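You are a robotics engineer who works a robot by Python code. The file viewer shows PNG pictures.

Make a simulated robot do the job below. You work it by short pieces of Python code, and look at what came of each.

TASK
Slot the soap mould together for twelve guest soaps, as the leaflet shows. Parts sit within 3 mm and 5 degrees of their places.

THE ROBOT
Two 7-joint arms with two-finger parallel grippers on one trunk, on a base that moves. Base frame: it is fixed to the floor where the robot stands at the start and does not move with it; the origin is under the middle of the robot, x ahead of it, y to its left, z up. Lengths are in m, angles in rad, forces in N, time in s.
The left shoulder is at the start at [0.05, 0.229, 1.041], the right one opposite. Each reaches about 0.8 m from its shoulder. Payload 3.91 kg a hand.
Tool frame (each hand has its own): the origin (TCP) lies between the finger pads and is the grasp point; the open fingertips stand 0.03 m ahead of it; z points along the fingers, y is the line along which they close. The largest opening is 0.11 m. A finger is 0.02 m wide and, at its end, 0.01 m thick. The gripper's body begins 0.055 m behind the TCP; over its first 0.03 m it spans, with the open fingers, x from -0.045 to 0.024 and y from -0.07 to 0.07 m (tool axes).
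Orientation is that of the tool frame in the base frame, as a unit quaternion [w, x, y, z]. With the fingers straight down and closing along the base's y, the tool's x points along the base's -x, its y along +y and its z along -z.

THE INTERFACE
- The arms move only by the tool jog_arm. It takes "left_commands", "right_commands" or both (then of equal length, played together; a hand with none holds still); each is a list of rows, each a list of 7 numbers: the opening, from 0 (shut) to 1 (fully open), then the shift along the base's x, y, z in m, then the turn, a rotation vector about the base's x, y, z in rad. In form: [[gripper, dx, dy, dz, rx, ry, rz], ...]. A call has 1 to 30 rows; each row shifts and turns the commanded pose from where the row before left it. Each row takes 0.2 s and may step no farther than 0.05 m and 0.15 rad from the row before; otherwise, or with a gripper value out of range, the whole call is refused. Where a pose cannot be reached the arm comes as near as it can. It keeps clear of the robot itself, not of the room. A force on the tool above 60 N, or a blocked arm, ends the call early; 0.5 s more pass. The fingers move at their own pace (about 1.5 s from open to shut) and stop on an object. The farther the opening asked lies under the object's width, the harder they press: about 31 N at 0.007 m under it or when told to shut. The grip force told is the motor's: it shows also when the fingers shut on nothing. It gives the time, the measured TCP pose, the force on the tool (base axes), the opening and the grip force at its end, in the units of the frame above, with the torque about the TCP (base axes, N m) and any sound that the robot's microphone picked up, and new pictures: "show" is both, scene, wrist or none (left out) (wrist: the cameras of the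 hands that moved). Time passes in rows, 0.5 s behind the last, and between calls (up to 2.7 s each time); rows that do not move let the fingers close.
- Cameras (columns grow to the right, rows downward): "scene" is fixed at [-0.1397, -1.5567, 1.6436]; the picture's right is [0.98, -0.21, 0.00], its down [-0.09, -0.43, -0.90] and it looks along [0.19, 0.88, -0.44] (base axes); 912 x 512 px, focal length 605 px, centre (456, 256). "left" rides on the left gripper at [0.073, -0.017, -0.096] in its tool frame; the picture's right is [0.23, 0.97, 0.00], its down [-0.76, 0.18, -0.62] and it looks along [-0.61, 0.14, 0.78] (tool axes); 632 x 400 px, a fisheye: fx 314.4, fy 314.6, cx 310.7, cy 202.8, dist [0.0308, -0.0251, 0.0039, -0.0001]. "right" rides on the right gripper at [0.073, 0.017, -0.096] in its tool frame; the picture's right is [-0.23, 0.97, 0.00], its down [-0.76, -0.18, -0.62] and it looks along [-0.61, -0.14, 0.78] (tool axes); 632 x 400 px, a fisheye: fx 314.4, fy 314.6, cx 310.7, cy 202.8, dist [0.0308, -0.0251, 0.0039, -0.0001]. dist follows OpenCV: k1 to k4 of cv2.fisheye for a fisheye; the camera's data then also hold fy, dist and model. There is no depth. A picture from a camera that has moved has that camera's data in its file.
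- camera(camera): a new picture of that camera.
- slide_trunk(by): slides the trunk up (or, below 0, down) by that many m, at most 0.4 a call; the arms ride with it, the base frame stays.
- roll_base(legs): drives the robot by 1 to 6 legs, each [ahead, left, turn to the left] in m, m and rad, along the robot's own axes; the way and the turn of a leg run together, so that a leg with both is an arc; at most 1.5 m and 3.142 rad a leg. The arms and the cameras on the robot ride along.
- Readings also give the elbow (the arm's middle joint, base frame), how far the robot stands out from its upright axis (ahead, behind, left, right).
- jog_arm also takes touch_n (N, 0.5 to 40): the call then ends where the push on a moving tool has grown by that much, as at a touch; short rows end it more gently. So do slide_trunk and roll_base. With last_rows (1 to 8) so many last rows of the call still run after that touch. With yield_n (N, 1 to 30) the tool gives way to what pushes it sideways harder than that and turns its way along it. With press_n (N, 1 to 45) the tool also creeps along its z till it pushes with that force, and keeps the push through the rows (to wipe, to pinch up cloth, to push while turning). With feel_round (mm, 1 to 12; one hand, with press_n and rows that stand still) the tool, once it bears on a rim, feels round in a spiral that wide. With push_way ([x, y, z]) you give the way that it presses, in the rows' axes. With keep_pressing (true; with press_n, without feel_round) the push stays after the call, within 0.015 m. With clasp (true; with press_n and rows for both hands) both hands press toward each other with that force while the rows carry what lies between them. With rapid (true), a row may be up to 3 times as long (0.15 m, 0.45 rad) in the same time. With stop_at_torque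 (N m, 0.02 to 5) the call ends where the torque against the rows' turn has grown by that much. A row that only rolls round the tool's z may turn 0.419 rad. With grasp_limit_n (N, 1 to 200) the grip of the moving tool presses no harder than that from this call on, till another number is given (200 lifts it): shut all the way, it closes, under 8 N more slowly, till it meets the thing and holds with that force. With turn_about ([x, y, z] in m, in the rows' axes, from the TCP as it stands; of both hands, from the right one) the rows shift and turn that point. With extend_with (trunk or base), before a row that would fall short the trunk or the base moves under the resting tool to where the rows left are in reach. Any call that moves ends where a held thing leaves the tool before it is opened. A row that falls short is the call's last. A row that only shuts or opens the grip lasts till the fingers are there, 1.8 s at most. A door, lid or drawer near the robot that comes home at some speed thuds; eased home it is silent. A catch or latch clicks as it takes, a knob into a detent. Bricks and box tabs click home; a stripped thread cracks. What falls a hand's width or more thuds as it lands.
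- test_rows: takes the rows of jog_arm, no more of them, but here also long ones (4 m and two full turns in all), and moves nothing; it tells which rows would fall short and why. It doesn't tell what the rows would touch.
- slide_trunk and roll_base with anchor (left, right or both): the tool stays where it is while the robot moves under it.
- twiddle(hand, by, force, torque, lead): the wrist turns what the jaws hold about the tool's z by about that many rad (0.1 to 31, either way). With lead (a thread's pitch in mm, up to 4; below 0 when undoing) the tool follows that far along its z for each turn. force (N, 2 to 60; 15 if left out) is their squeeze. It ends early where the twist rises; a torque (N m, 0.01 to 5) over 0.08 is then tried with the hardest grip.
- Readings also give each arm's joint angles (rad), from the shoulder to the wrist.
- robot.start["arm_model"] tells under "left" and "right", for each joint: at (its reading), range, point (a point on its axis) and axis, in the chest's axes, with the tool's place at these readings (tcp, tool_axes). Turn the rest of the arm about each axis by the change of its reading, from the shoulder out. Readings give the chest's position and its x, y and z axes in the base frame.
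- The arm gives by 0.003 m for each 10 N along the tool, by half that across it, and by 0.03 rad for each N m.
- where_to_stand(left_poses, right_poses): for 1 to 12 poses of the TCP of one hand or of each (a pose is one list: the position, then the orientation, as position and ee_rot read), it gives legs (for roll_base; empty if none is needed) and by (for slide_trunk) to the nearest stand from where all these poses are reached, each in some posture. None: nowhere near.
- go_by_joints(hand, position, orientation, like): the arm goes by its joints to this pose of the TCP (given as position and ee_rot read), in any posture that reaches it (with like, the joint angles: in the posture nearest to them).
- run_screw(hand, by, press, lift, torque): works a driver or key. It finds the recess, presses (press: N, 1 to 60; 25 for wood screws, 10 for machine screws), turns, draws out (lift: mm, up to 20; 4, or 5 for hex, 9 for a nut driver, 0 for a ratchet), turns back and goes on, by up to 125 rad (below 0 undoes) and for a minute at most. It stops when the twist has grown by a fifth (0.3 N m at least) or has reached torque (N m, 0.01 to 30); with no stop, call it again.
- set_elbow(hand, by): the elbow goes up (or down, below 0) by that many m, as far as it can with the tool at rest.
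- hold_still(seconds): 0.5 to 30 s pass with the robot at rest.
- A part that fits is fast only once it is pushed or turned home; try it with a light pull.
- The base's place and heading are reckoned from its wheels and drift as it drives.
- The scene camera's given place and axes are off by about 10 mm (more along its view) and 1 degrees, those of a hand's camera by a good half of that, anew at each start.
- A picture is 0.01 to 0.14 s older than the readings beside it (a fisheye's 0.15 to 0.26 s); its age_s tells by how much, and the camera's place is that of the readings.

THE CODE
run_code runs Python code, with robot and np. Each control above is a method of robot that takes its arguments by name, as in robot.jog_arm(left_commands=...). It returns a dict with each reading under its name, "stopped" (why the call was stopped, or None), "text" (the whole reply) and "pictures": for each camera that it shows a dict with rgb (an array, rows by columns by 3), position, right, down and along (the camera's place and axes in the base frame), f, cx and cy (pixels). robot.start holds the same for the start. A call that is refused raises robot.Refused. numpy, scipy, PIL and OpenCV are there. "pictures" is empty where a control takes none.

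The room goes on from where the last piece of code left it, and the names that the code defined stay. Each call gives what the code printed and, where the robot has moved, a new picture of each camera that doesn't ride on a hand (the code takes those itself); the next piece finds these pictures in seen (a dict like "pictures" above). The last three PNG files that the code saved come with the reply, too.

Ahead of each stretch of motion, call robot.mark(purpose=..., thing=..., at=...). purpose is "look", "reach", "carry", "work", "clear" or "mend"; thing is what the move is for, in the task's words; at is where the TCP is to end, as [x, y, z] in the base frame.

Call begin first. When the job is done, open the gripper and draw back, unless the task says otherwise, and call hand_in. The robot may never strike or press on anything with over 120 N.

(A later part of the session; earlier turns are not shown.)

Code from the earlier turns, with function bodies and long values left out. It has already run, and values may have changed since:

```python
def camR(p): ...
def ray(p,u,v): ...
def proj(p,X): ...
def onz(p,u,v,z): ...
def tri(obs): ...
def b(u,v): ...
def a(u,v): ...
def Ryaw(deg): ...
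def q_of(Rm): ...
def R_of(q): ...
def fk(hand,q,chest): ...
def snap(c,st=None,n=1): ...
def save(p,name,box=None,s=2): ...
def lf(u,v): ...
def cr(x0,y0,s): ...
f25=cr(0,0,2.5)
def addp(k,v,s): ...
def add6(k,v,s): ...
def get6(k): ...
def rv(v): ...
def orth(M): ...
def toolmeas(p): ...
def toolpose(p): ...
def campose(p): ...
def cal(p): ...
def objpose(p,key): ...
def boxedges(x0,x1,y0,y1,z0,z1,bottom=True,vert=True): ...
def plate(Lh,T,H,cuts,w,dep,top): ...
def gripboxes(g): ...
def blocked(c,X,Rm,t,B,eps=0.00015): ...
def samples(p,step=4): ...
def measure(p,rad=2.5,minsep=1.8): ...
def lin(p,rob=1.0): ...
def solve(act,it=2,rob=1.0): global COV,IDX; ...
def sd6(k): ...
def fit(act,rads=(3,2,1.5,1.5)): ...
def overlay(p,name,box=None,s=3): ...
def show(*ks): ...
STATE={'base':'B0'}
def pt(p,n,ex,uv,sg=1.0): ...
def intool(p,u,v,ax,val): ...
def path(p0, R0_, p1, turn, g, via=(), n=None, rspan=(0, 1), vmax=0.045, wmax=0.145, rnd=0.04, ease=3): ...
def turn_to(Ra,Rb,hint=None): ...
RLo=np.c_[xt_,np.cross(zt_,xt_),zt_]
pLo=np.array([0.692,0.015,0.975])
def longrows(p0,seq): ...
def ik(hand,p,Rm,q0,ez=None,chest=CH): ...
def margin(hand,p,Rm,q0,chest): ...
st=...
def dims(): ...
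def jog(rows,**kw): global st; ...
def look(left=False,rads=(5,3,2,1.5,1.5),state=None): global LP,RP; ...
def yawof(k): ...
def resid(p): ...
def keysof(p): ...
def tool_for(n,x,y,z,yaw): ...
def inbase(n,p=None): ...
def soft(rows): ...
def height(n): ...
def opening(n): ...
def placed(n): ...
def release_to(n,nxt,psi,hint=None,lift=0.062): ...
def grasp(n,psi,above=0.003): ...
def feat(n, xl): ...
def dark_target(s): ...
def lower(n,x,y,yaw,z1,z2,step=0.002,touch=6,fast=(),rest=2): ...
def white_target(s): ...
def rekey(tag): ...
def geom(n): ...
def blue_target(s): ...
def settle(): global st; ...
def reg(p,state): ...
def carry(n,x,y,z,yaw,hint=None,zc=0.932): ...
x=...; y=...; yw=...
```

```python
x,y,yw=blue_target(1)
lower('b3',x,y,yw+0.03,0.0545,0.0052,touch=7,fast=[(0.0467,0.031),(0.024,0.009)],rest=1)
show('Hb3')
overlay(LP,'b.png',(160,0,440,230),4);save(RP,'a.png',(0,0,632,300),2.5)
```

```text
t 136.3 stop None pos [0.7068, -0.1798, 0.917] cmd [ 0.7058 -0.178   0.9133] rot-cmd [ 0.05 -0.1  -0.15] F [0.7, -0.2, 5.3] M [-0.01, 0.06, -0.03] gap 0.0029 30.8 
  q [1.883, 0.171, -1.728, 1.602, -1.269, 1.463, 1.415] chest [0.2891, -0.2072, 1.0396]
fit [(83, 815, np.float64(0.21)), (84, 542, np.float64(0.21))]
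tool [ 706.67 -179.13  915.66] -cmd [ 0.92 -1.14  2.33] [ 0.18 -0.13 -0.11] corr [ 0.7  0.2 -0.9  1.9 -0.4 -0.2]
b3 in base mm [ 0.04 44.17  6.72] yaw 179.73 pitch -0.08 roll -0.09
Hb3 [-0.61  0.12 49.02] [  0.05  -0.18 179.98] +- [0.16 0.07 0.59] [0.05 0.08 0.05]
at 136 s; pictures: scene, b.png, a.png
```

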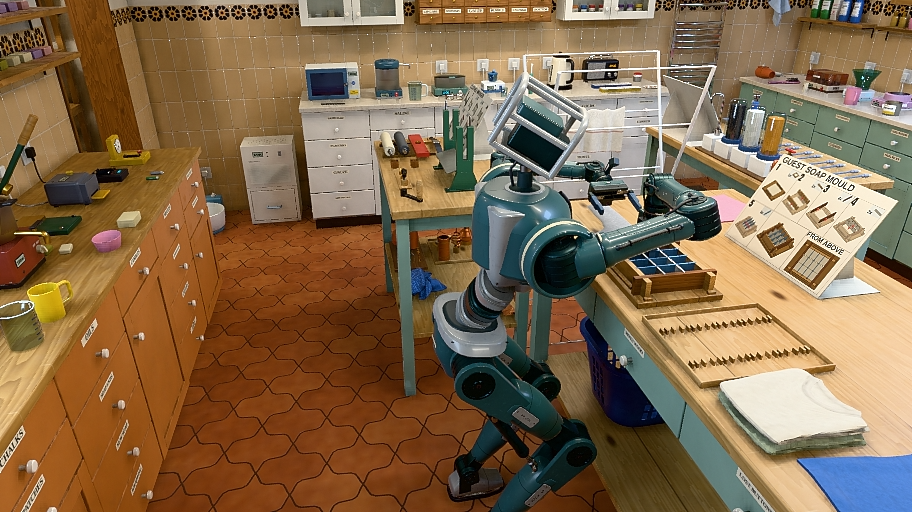

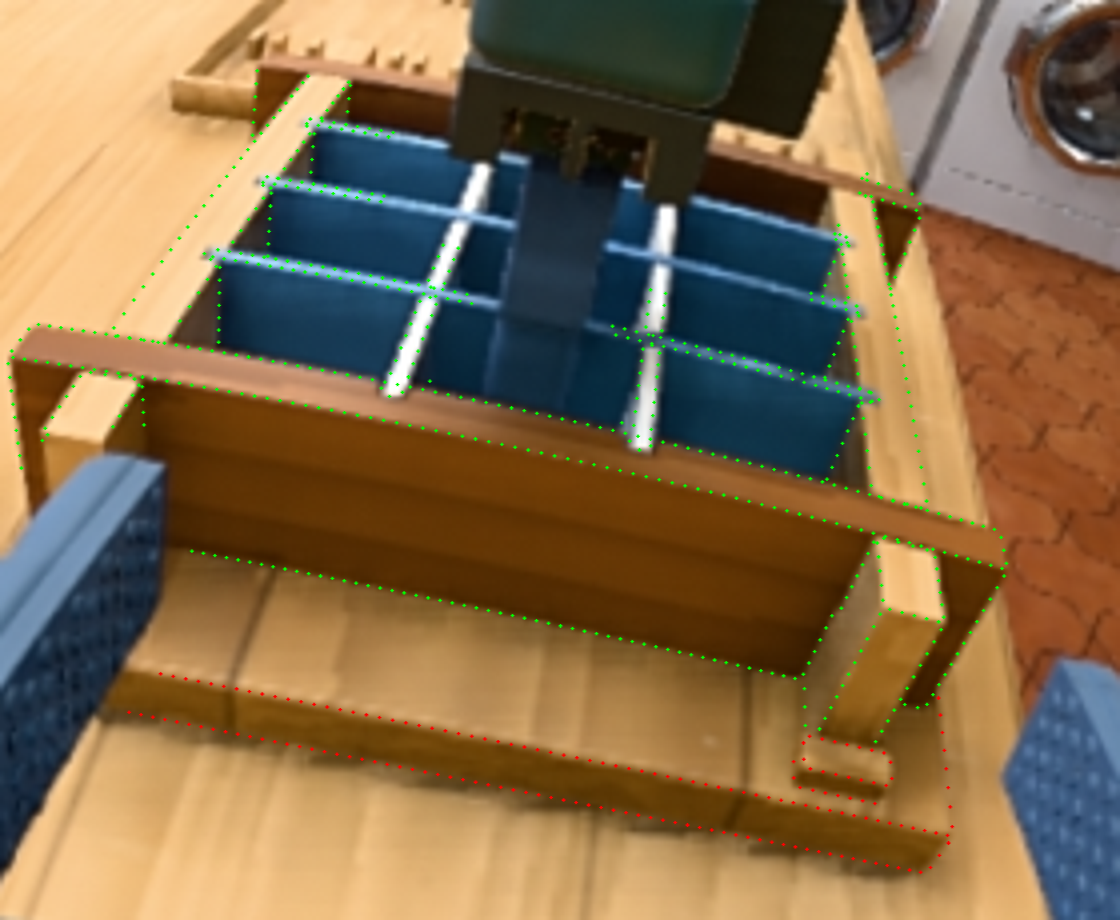

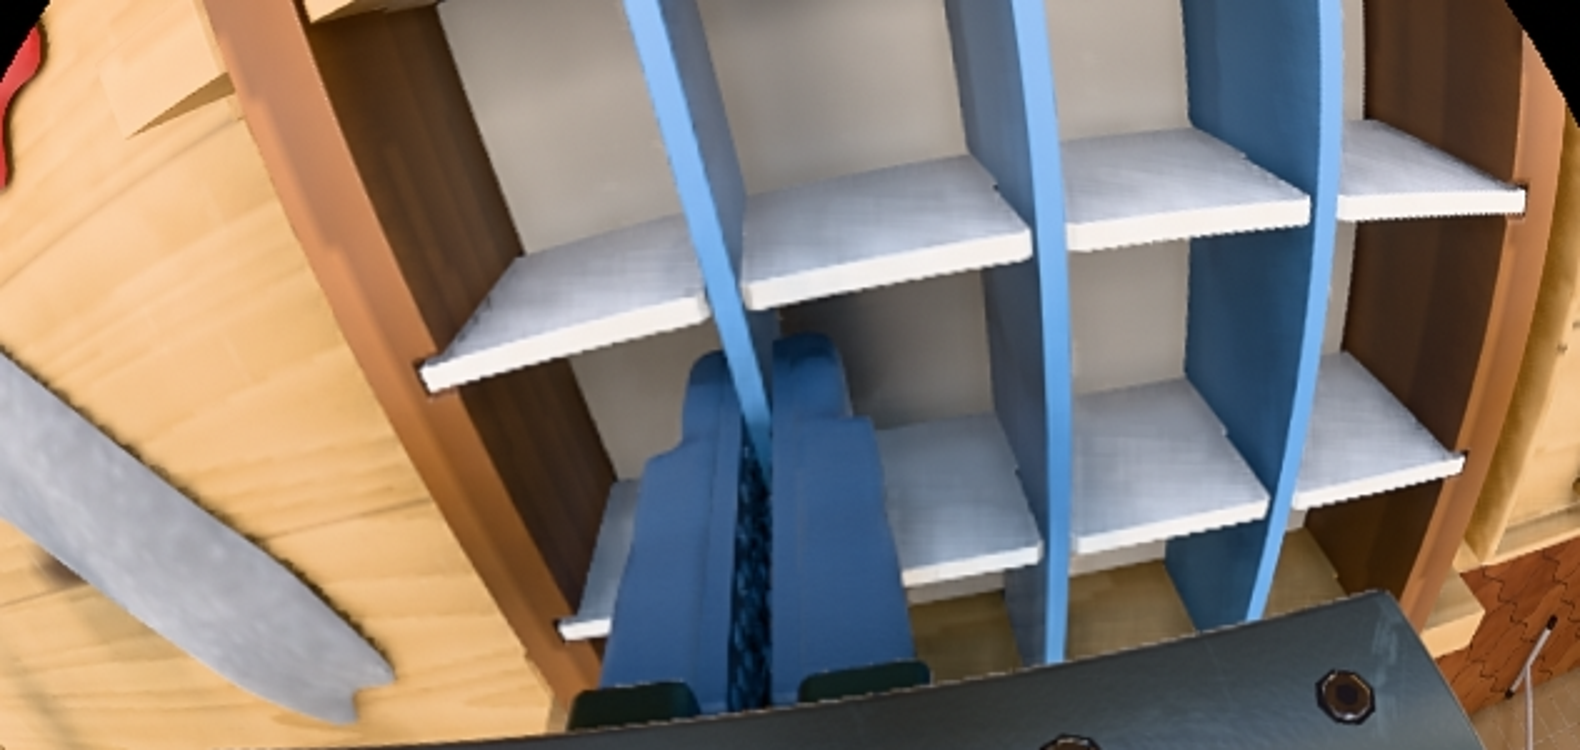

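```python
Rt,t=toolpose(RP);placed('b3')
endp=np.array([0.735,-0.26,1.08])
robot.mark(purpose='clear',thing='finished soap mould',at=endp.tolist())
jog([[opening('b3'),0,0,0,0,0,0]])
rows=soft(path(t,Rt,endp,[0,0,0],1.0,via=[t+[0,0,0.08]],vmax=0.03,rnd=0.035))
z=0
for x_ in rows:
    if z<0.05: x_[0]=opening('b3')
    z+=x_[3]
rl=path(pLo,RLo,pLo+[-0.02,0.08,0.06],[0,0,0],1.0,n=len(rows))
tx=robot.test_rows(right_commands=rows,left_commands=rl)['text'];print(len(rows),tx)
if 'every row' in tx:
    jog(rows,left_commands=rl);settle()
    for n,k in list(STATE.items()):
        if k[0]=='M': add6('M'+n+'z',get6(k),[.002,.002,.002,.02,.02,.02]);STATE[n]='M'+n+'z'
    look(True);show('B0',*sorted(k for k in STATE.values() if k[0]=='M'));dims()
    save(RP,'a.png',(0,0,632,300),2.5);save(LP,'b.png',(160,0,440,230),4);overlay(RP,'c.png',(120,0,450,260),4)
print(st['right_finger_gap'],st['left_finger_gap'])
```

```text
t 137.3 stop None pos [0.7067, -0.1798, 0.917] cmd [ 0.7058 -0.178   0.9133] rot-cmd [ 0.05  0.02 -0.15] F [0.3, 0.0, 0.7] M [-0.03, -0.01, -0.02] gap 0.0149 0.0 
  q [1.885, 0.169, -1.728, 1.602, -1.269, 1.463, 1.417] chest [0.2894, -0.2072, 1.0395]
10 every row is in reach
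t 139.8 stop None pos [0.7348, -0.2603, 1.079] cmd [ 0.7341 -0.2589  1.0777] rot-cmd [ 0.16  0.13 -0.04] F [0.3, 0.2, -0.1] M [0.0, 0.01, 0.0] gap 0.1101 0.0 
  q [2.094, 0.326, -1.569, 1.415, -1.1, 1.803, 1.171] chest [0.2894, -0.2071, 1.0395]
rest [0.7348, -0.2603, 1.0791] [0.5, 0.1, 0.6]
fit [(85, 961, np.float64(0.21)), (86, 452, np.float64(0.21))]
tool [ 734.25 -260.74 1078.49] -cmd [ 0.17 -1.88  0.83] [ 0.11 -0.01 -0.06] corr [-0.3 -0.2  0.2 -0.2 -0.6  0.2]
B0 [ 705.49 -223.28  859.92] [ 0.    0.   -0.97] +- [0.13 0.13 0.59] [0.   0.   0.03]
Mb1z [  0.86 -44.6    6.95] [  -0.01    0.09 -180.06] +- [2.   0.81 1.99] [1.05 1.14 0.13]
Mb2z [ 0.53 -0.26  7.34] [ -0.14   0.08 179.83] +- [1.22 0.36 1.87] [0.23 1.08 0.23]
Mb3z [-0.21 44.19  7.43] [ -0.24   0.05 179.76] +- [0.65 0.53 1.63] [0.25 0.98 0.36]
Md1z [  0.37 -93.8    0.1 ] [ 0.68  0.05 -0.14] +- [0.38 0.54 0.41] [0.63 0.19 0.12]
Md2z [ 0.15 93.99  1.2 ] [ -0.15  -0.   179.8 ] +- [0.21 0.22 0.17] [0.25 0.11 0.09]
Ml1z [-88.53   0.08   0.58] [  0.17   0.04 -89.78] +- [0.5  0.37 0.53] [0.58 0.25 0.16]
Ml2z [89.34  0.07  0.55] [-0.32 -0.2  90.08] +- [0.79 0.69 0.57] [0.91 0.26 0.09]
Mw1z [-28.04  -0.14   6.61] [ 0.18  0.   90.24] +- [0.36 2.   0.66] [0.32 0.61 0.28]
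Mw2z [27.95 -0.03  6.7 ] [ 0.1  -0.11 90.2 ] +- [0.47 2.   0.58] [0.58 0.42 0.12]
{'ax': 81.2, 'ay': 86.4, 'hl': 6.1, 'bx': 118.8, 'by': 139.5, 'hb': 15.9, 'rx': 96.8, 'rw': 9.6, 'ry': 69.9, 'hr': 10.0, 'sx0': 78.9, 'sx1': 100.5, 'sy': 124.8, 'sw': 9.9, 'hs': 7.0, 'Ll': 124.7, 'T': 13.9, 'H': 49.4, 'nl': 93.9, 'nw': 15.1, 'nd': 24.6, 'Ld': 114.6, 'ndk': 89.1, 'nw2': 15.4, 'nd2': 25.0, 'Lw': 91.0, 'tw': 4.1, 'hw': 43.5, 'py': 44.4, 'slw': 4.8, 'Lb': 86.1, 'tb': 3.9, 'hbl': 43.5, 'px': 27.9, 'zt': 845.7, 'gw': 4.8, 'gd': 5.0, 'slv': 5.0}
0.1101 0.1101
at 140 s; pictures: scene, a.png, b.png, c.png
```

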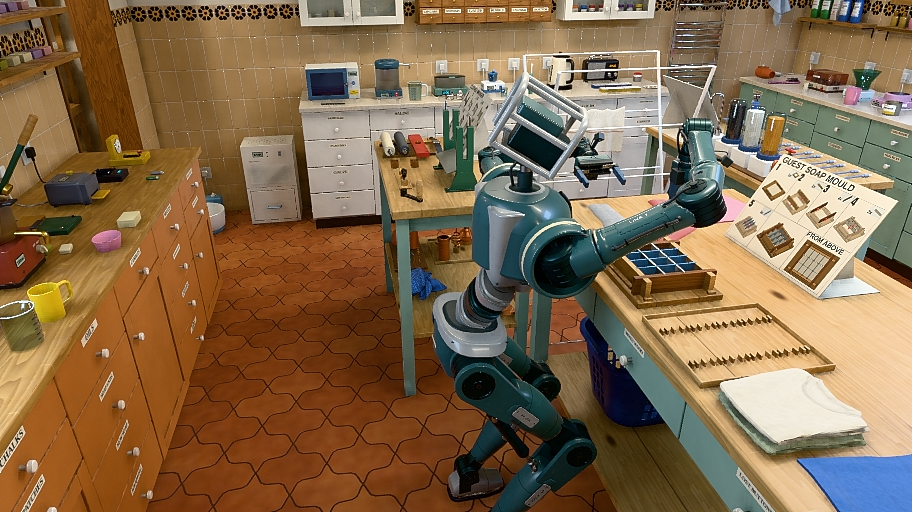

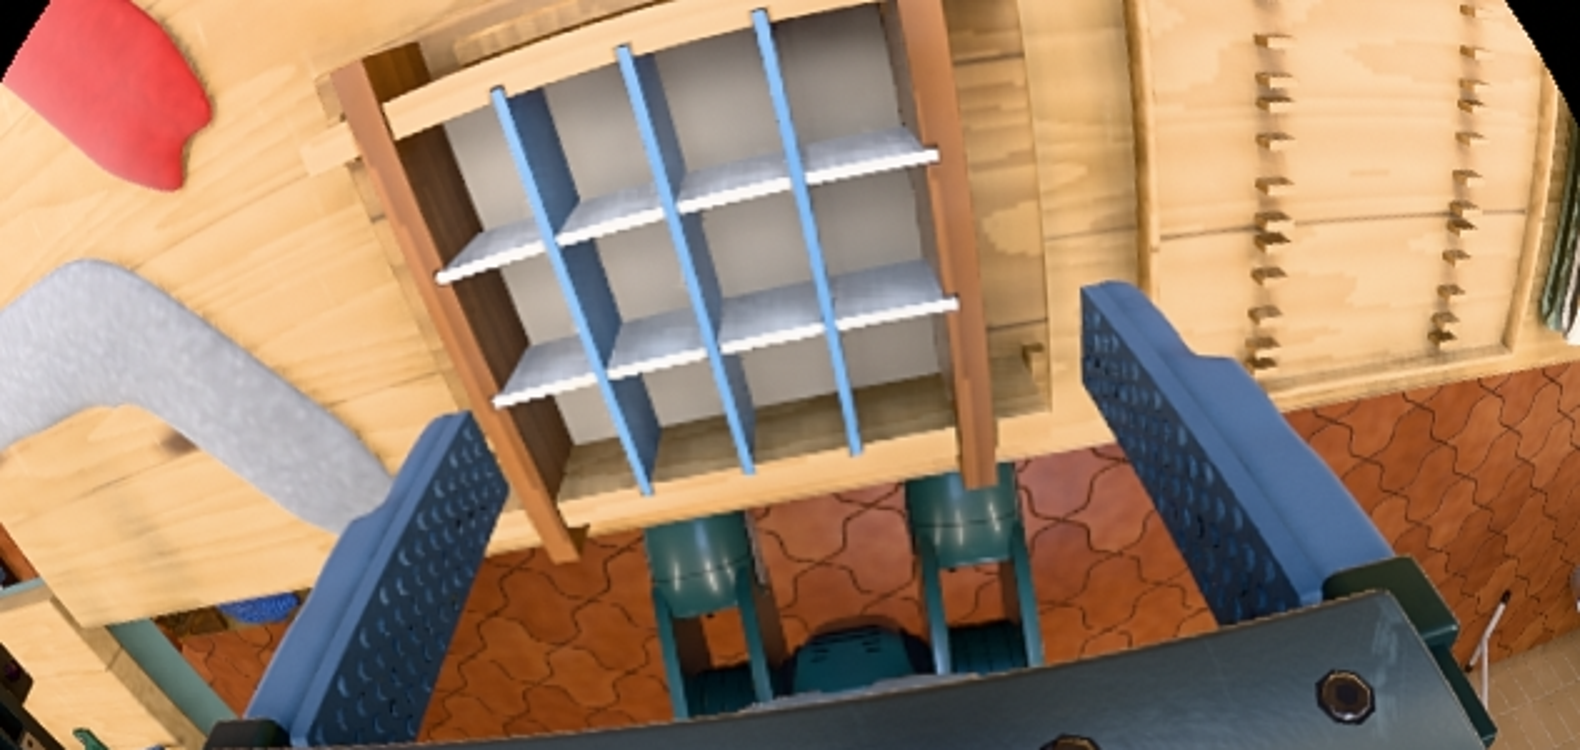

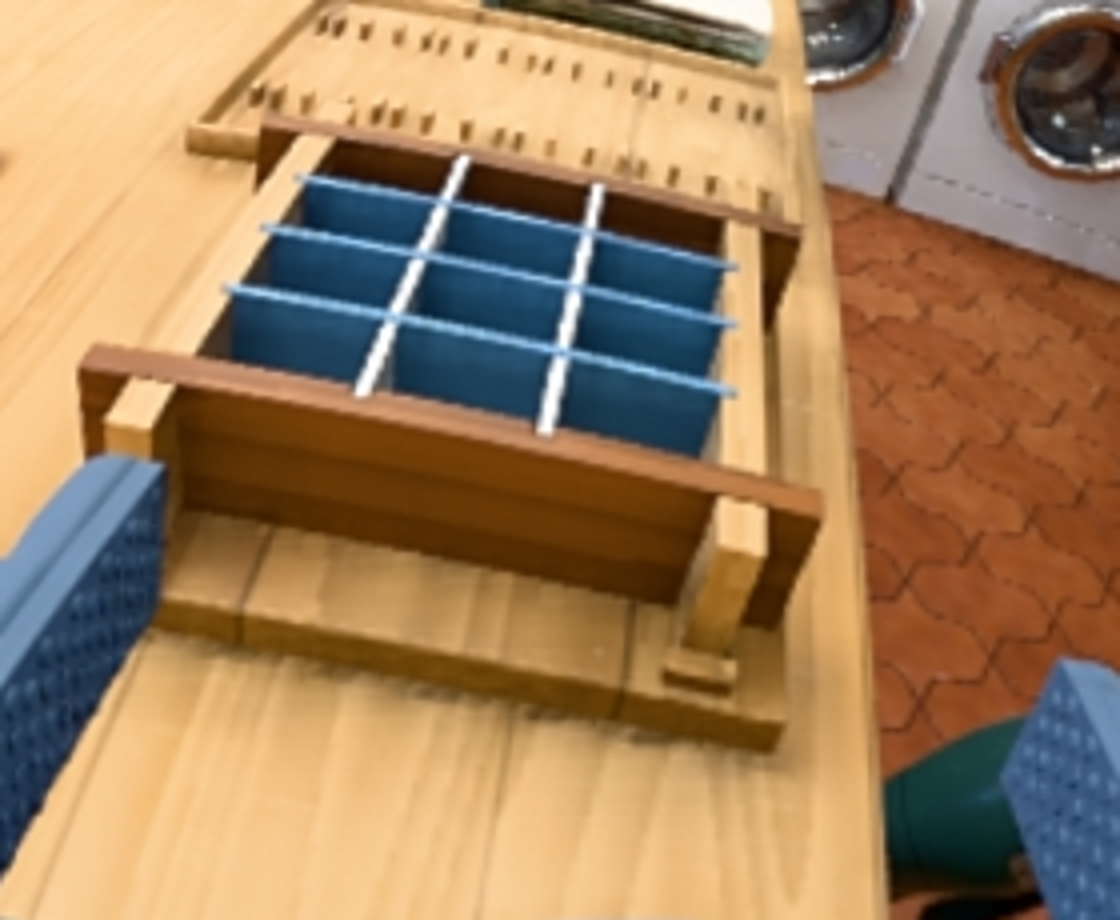

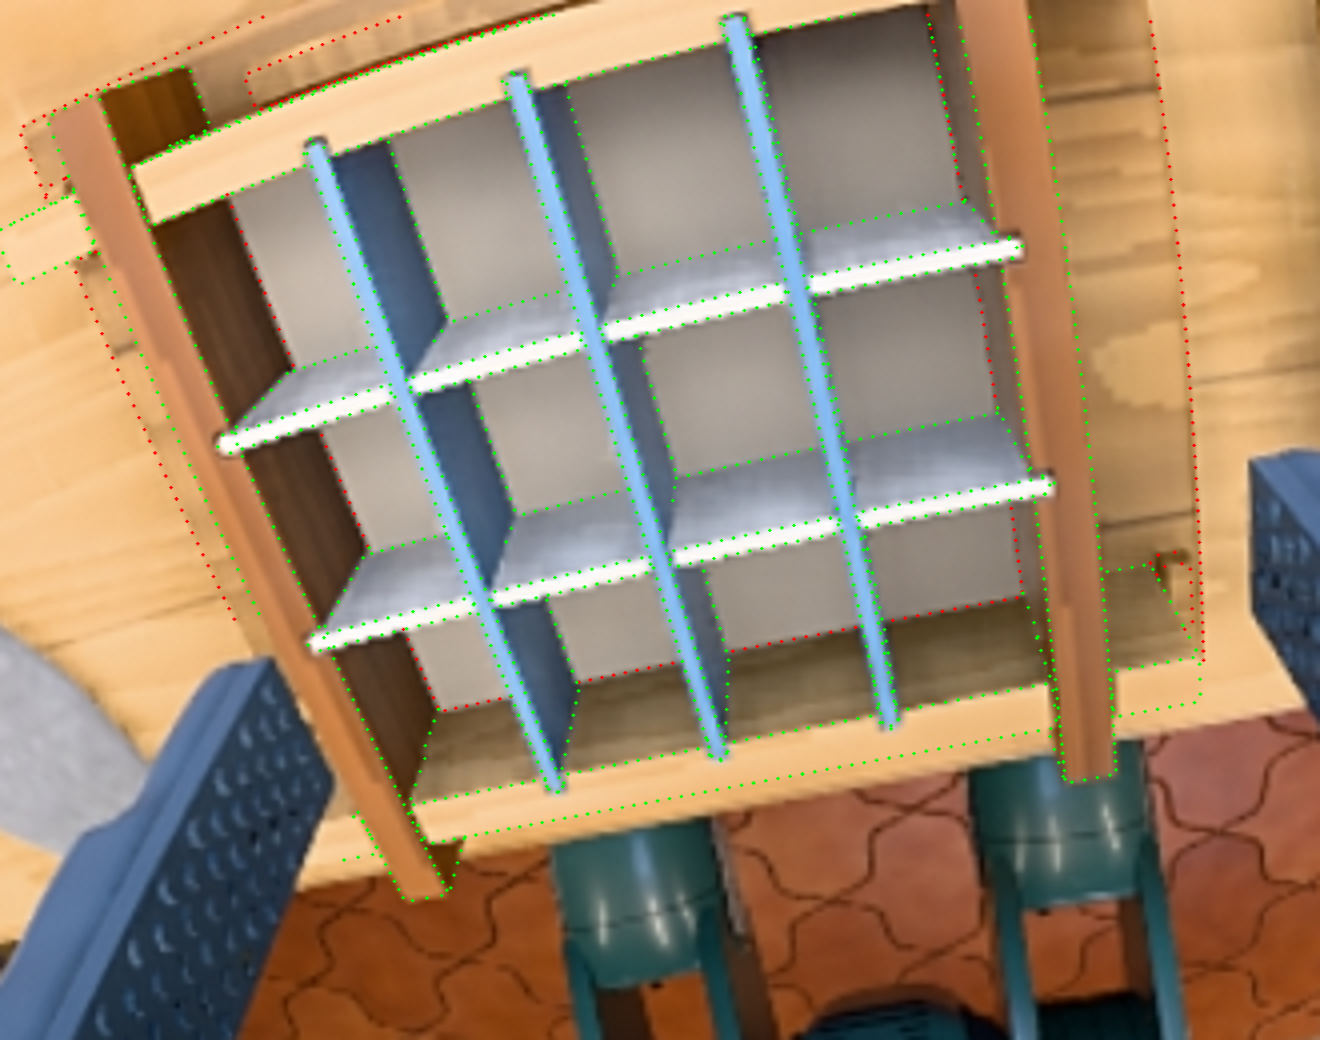

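Request:
hand_in()

```text
Handed in.
```

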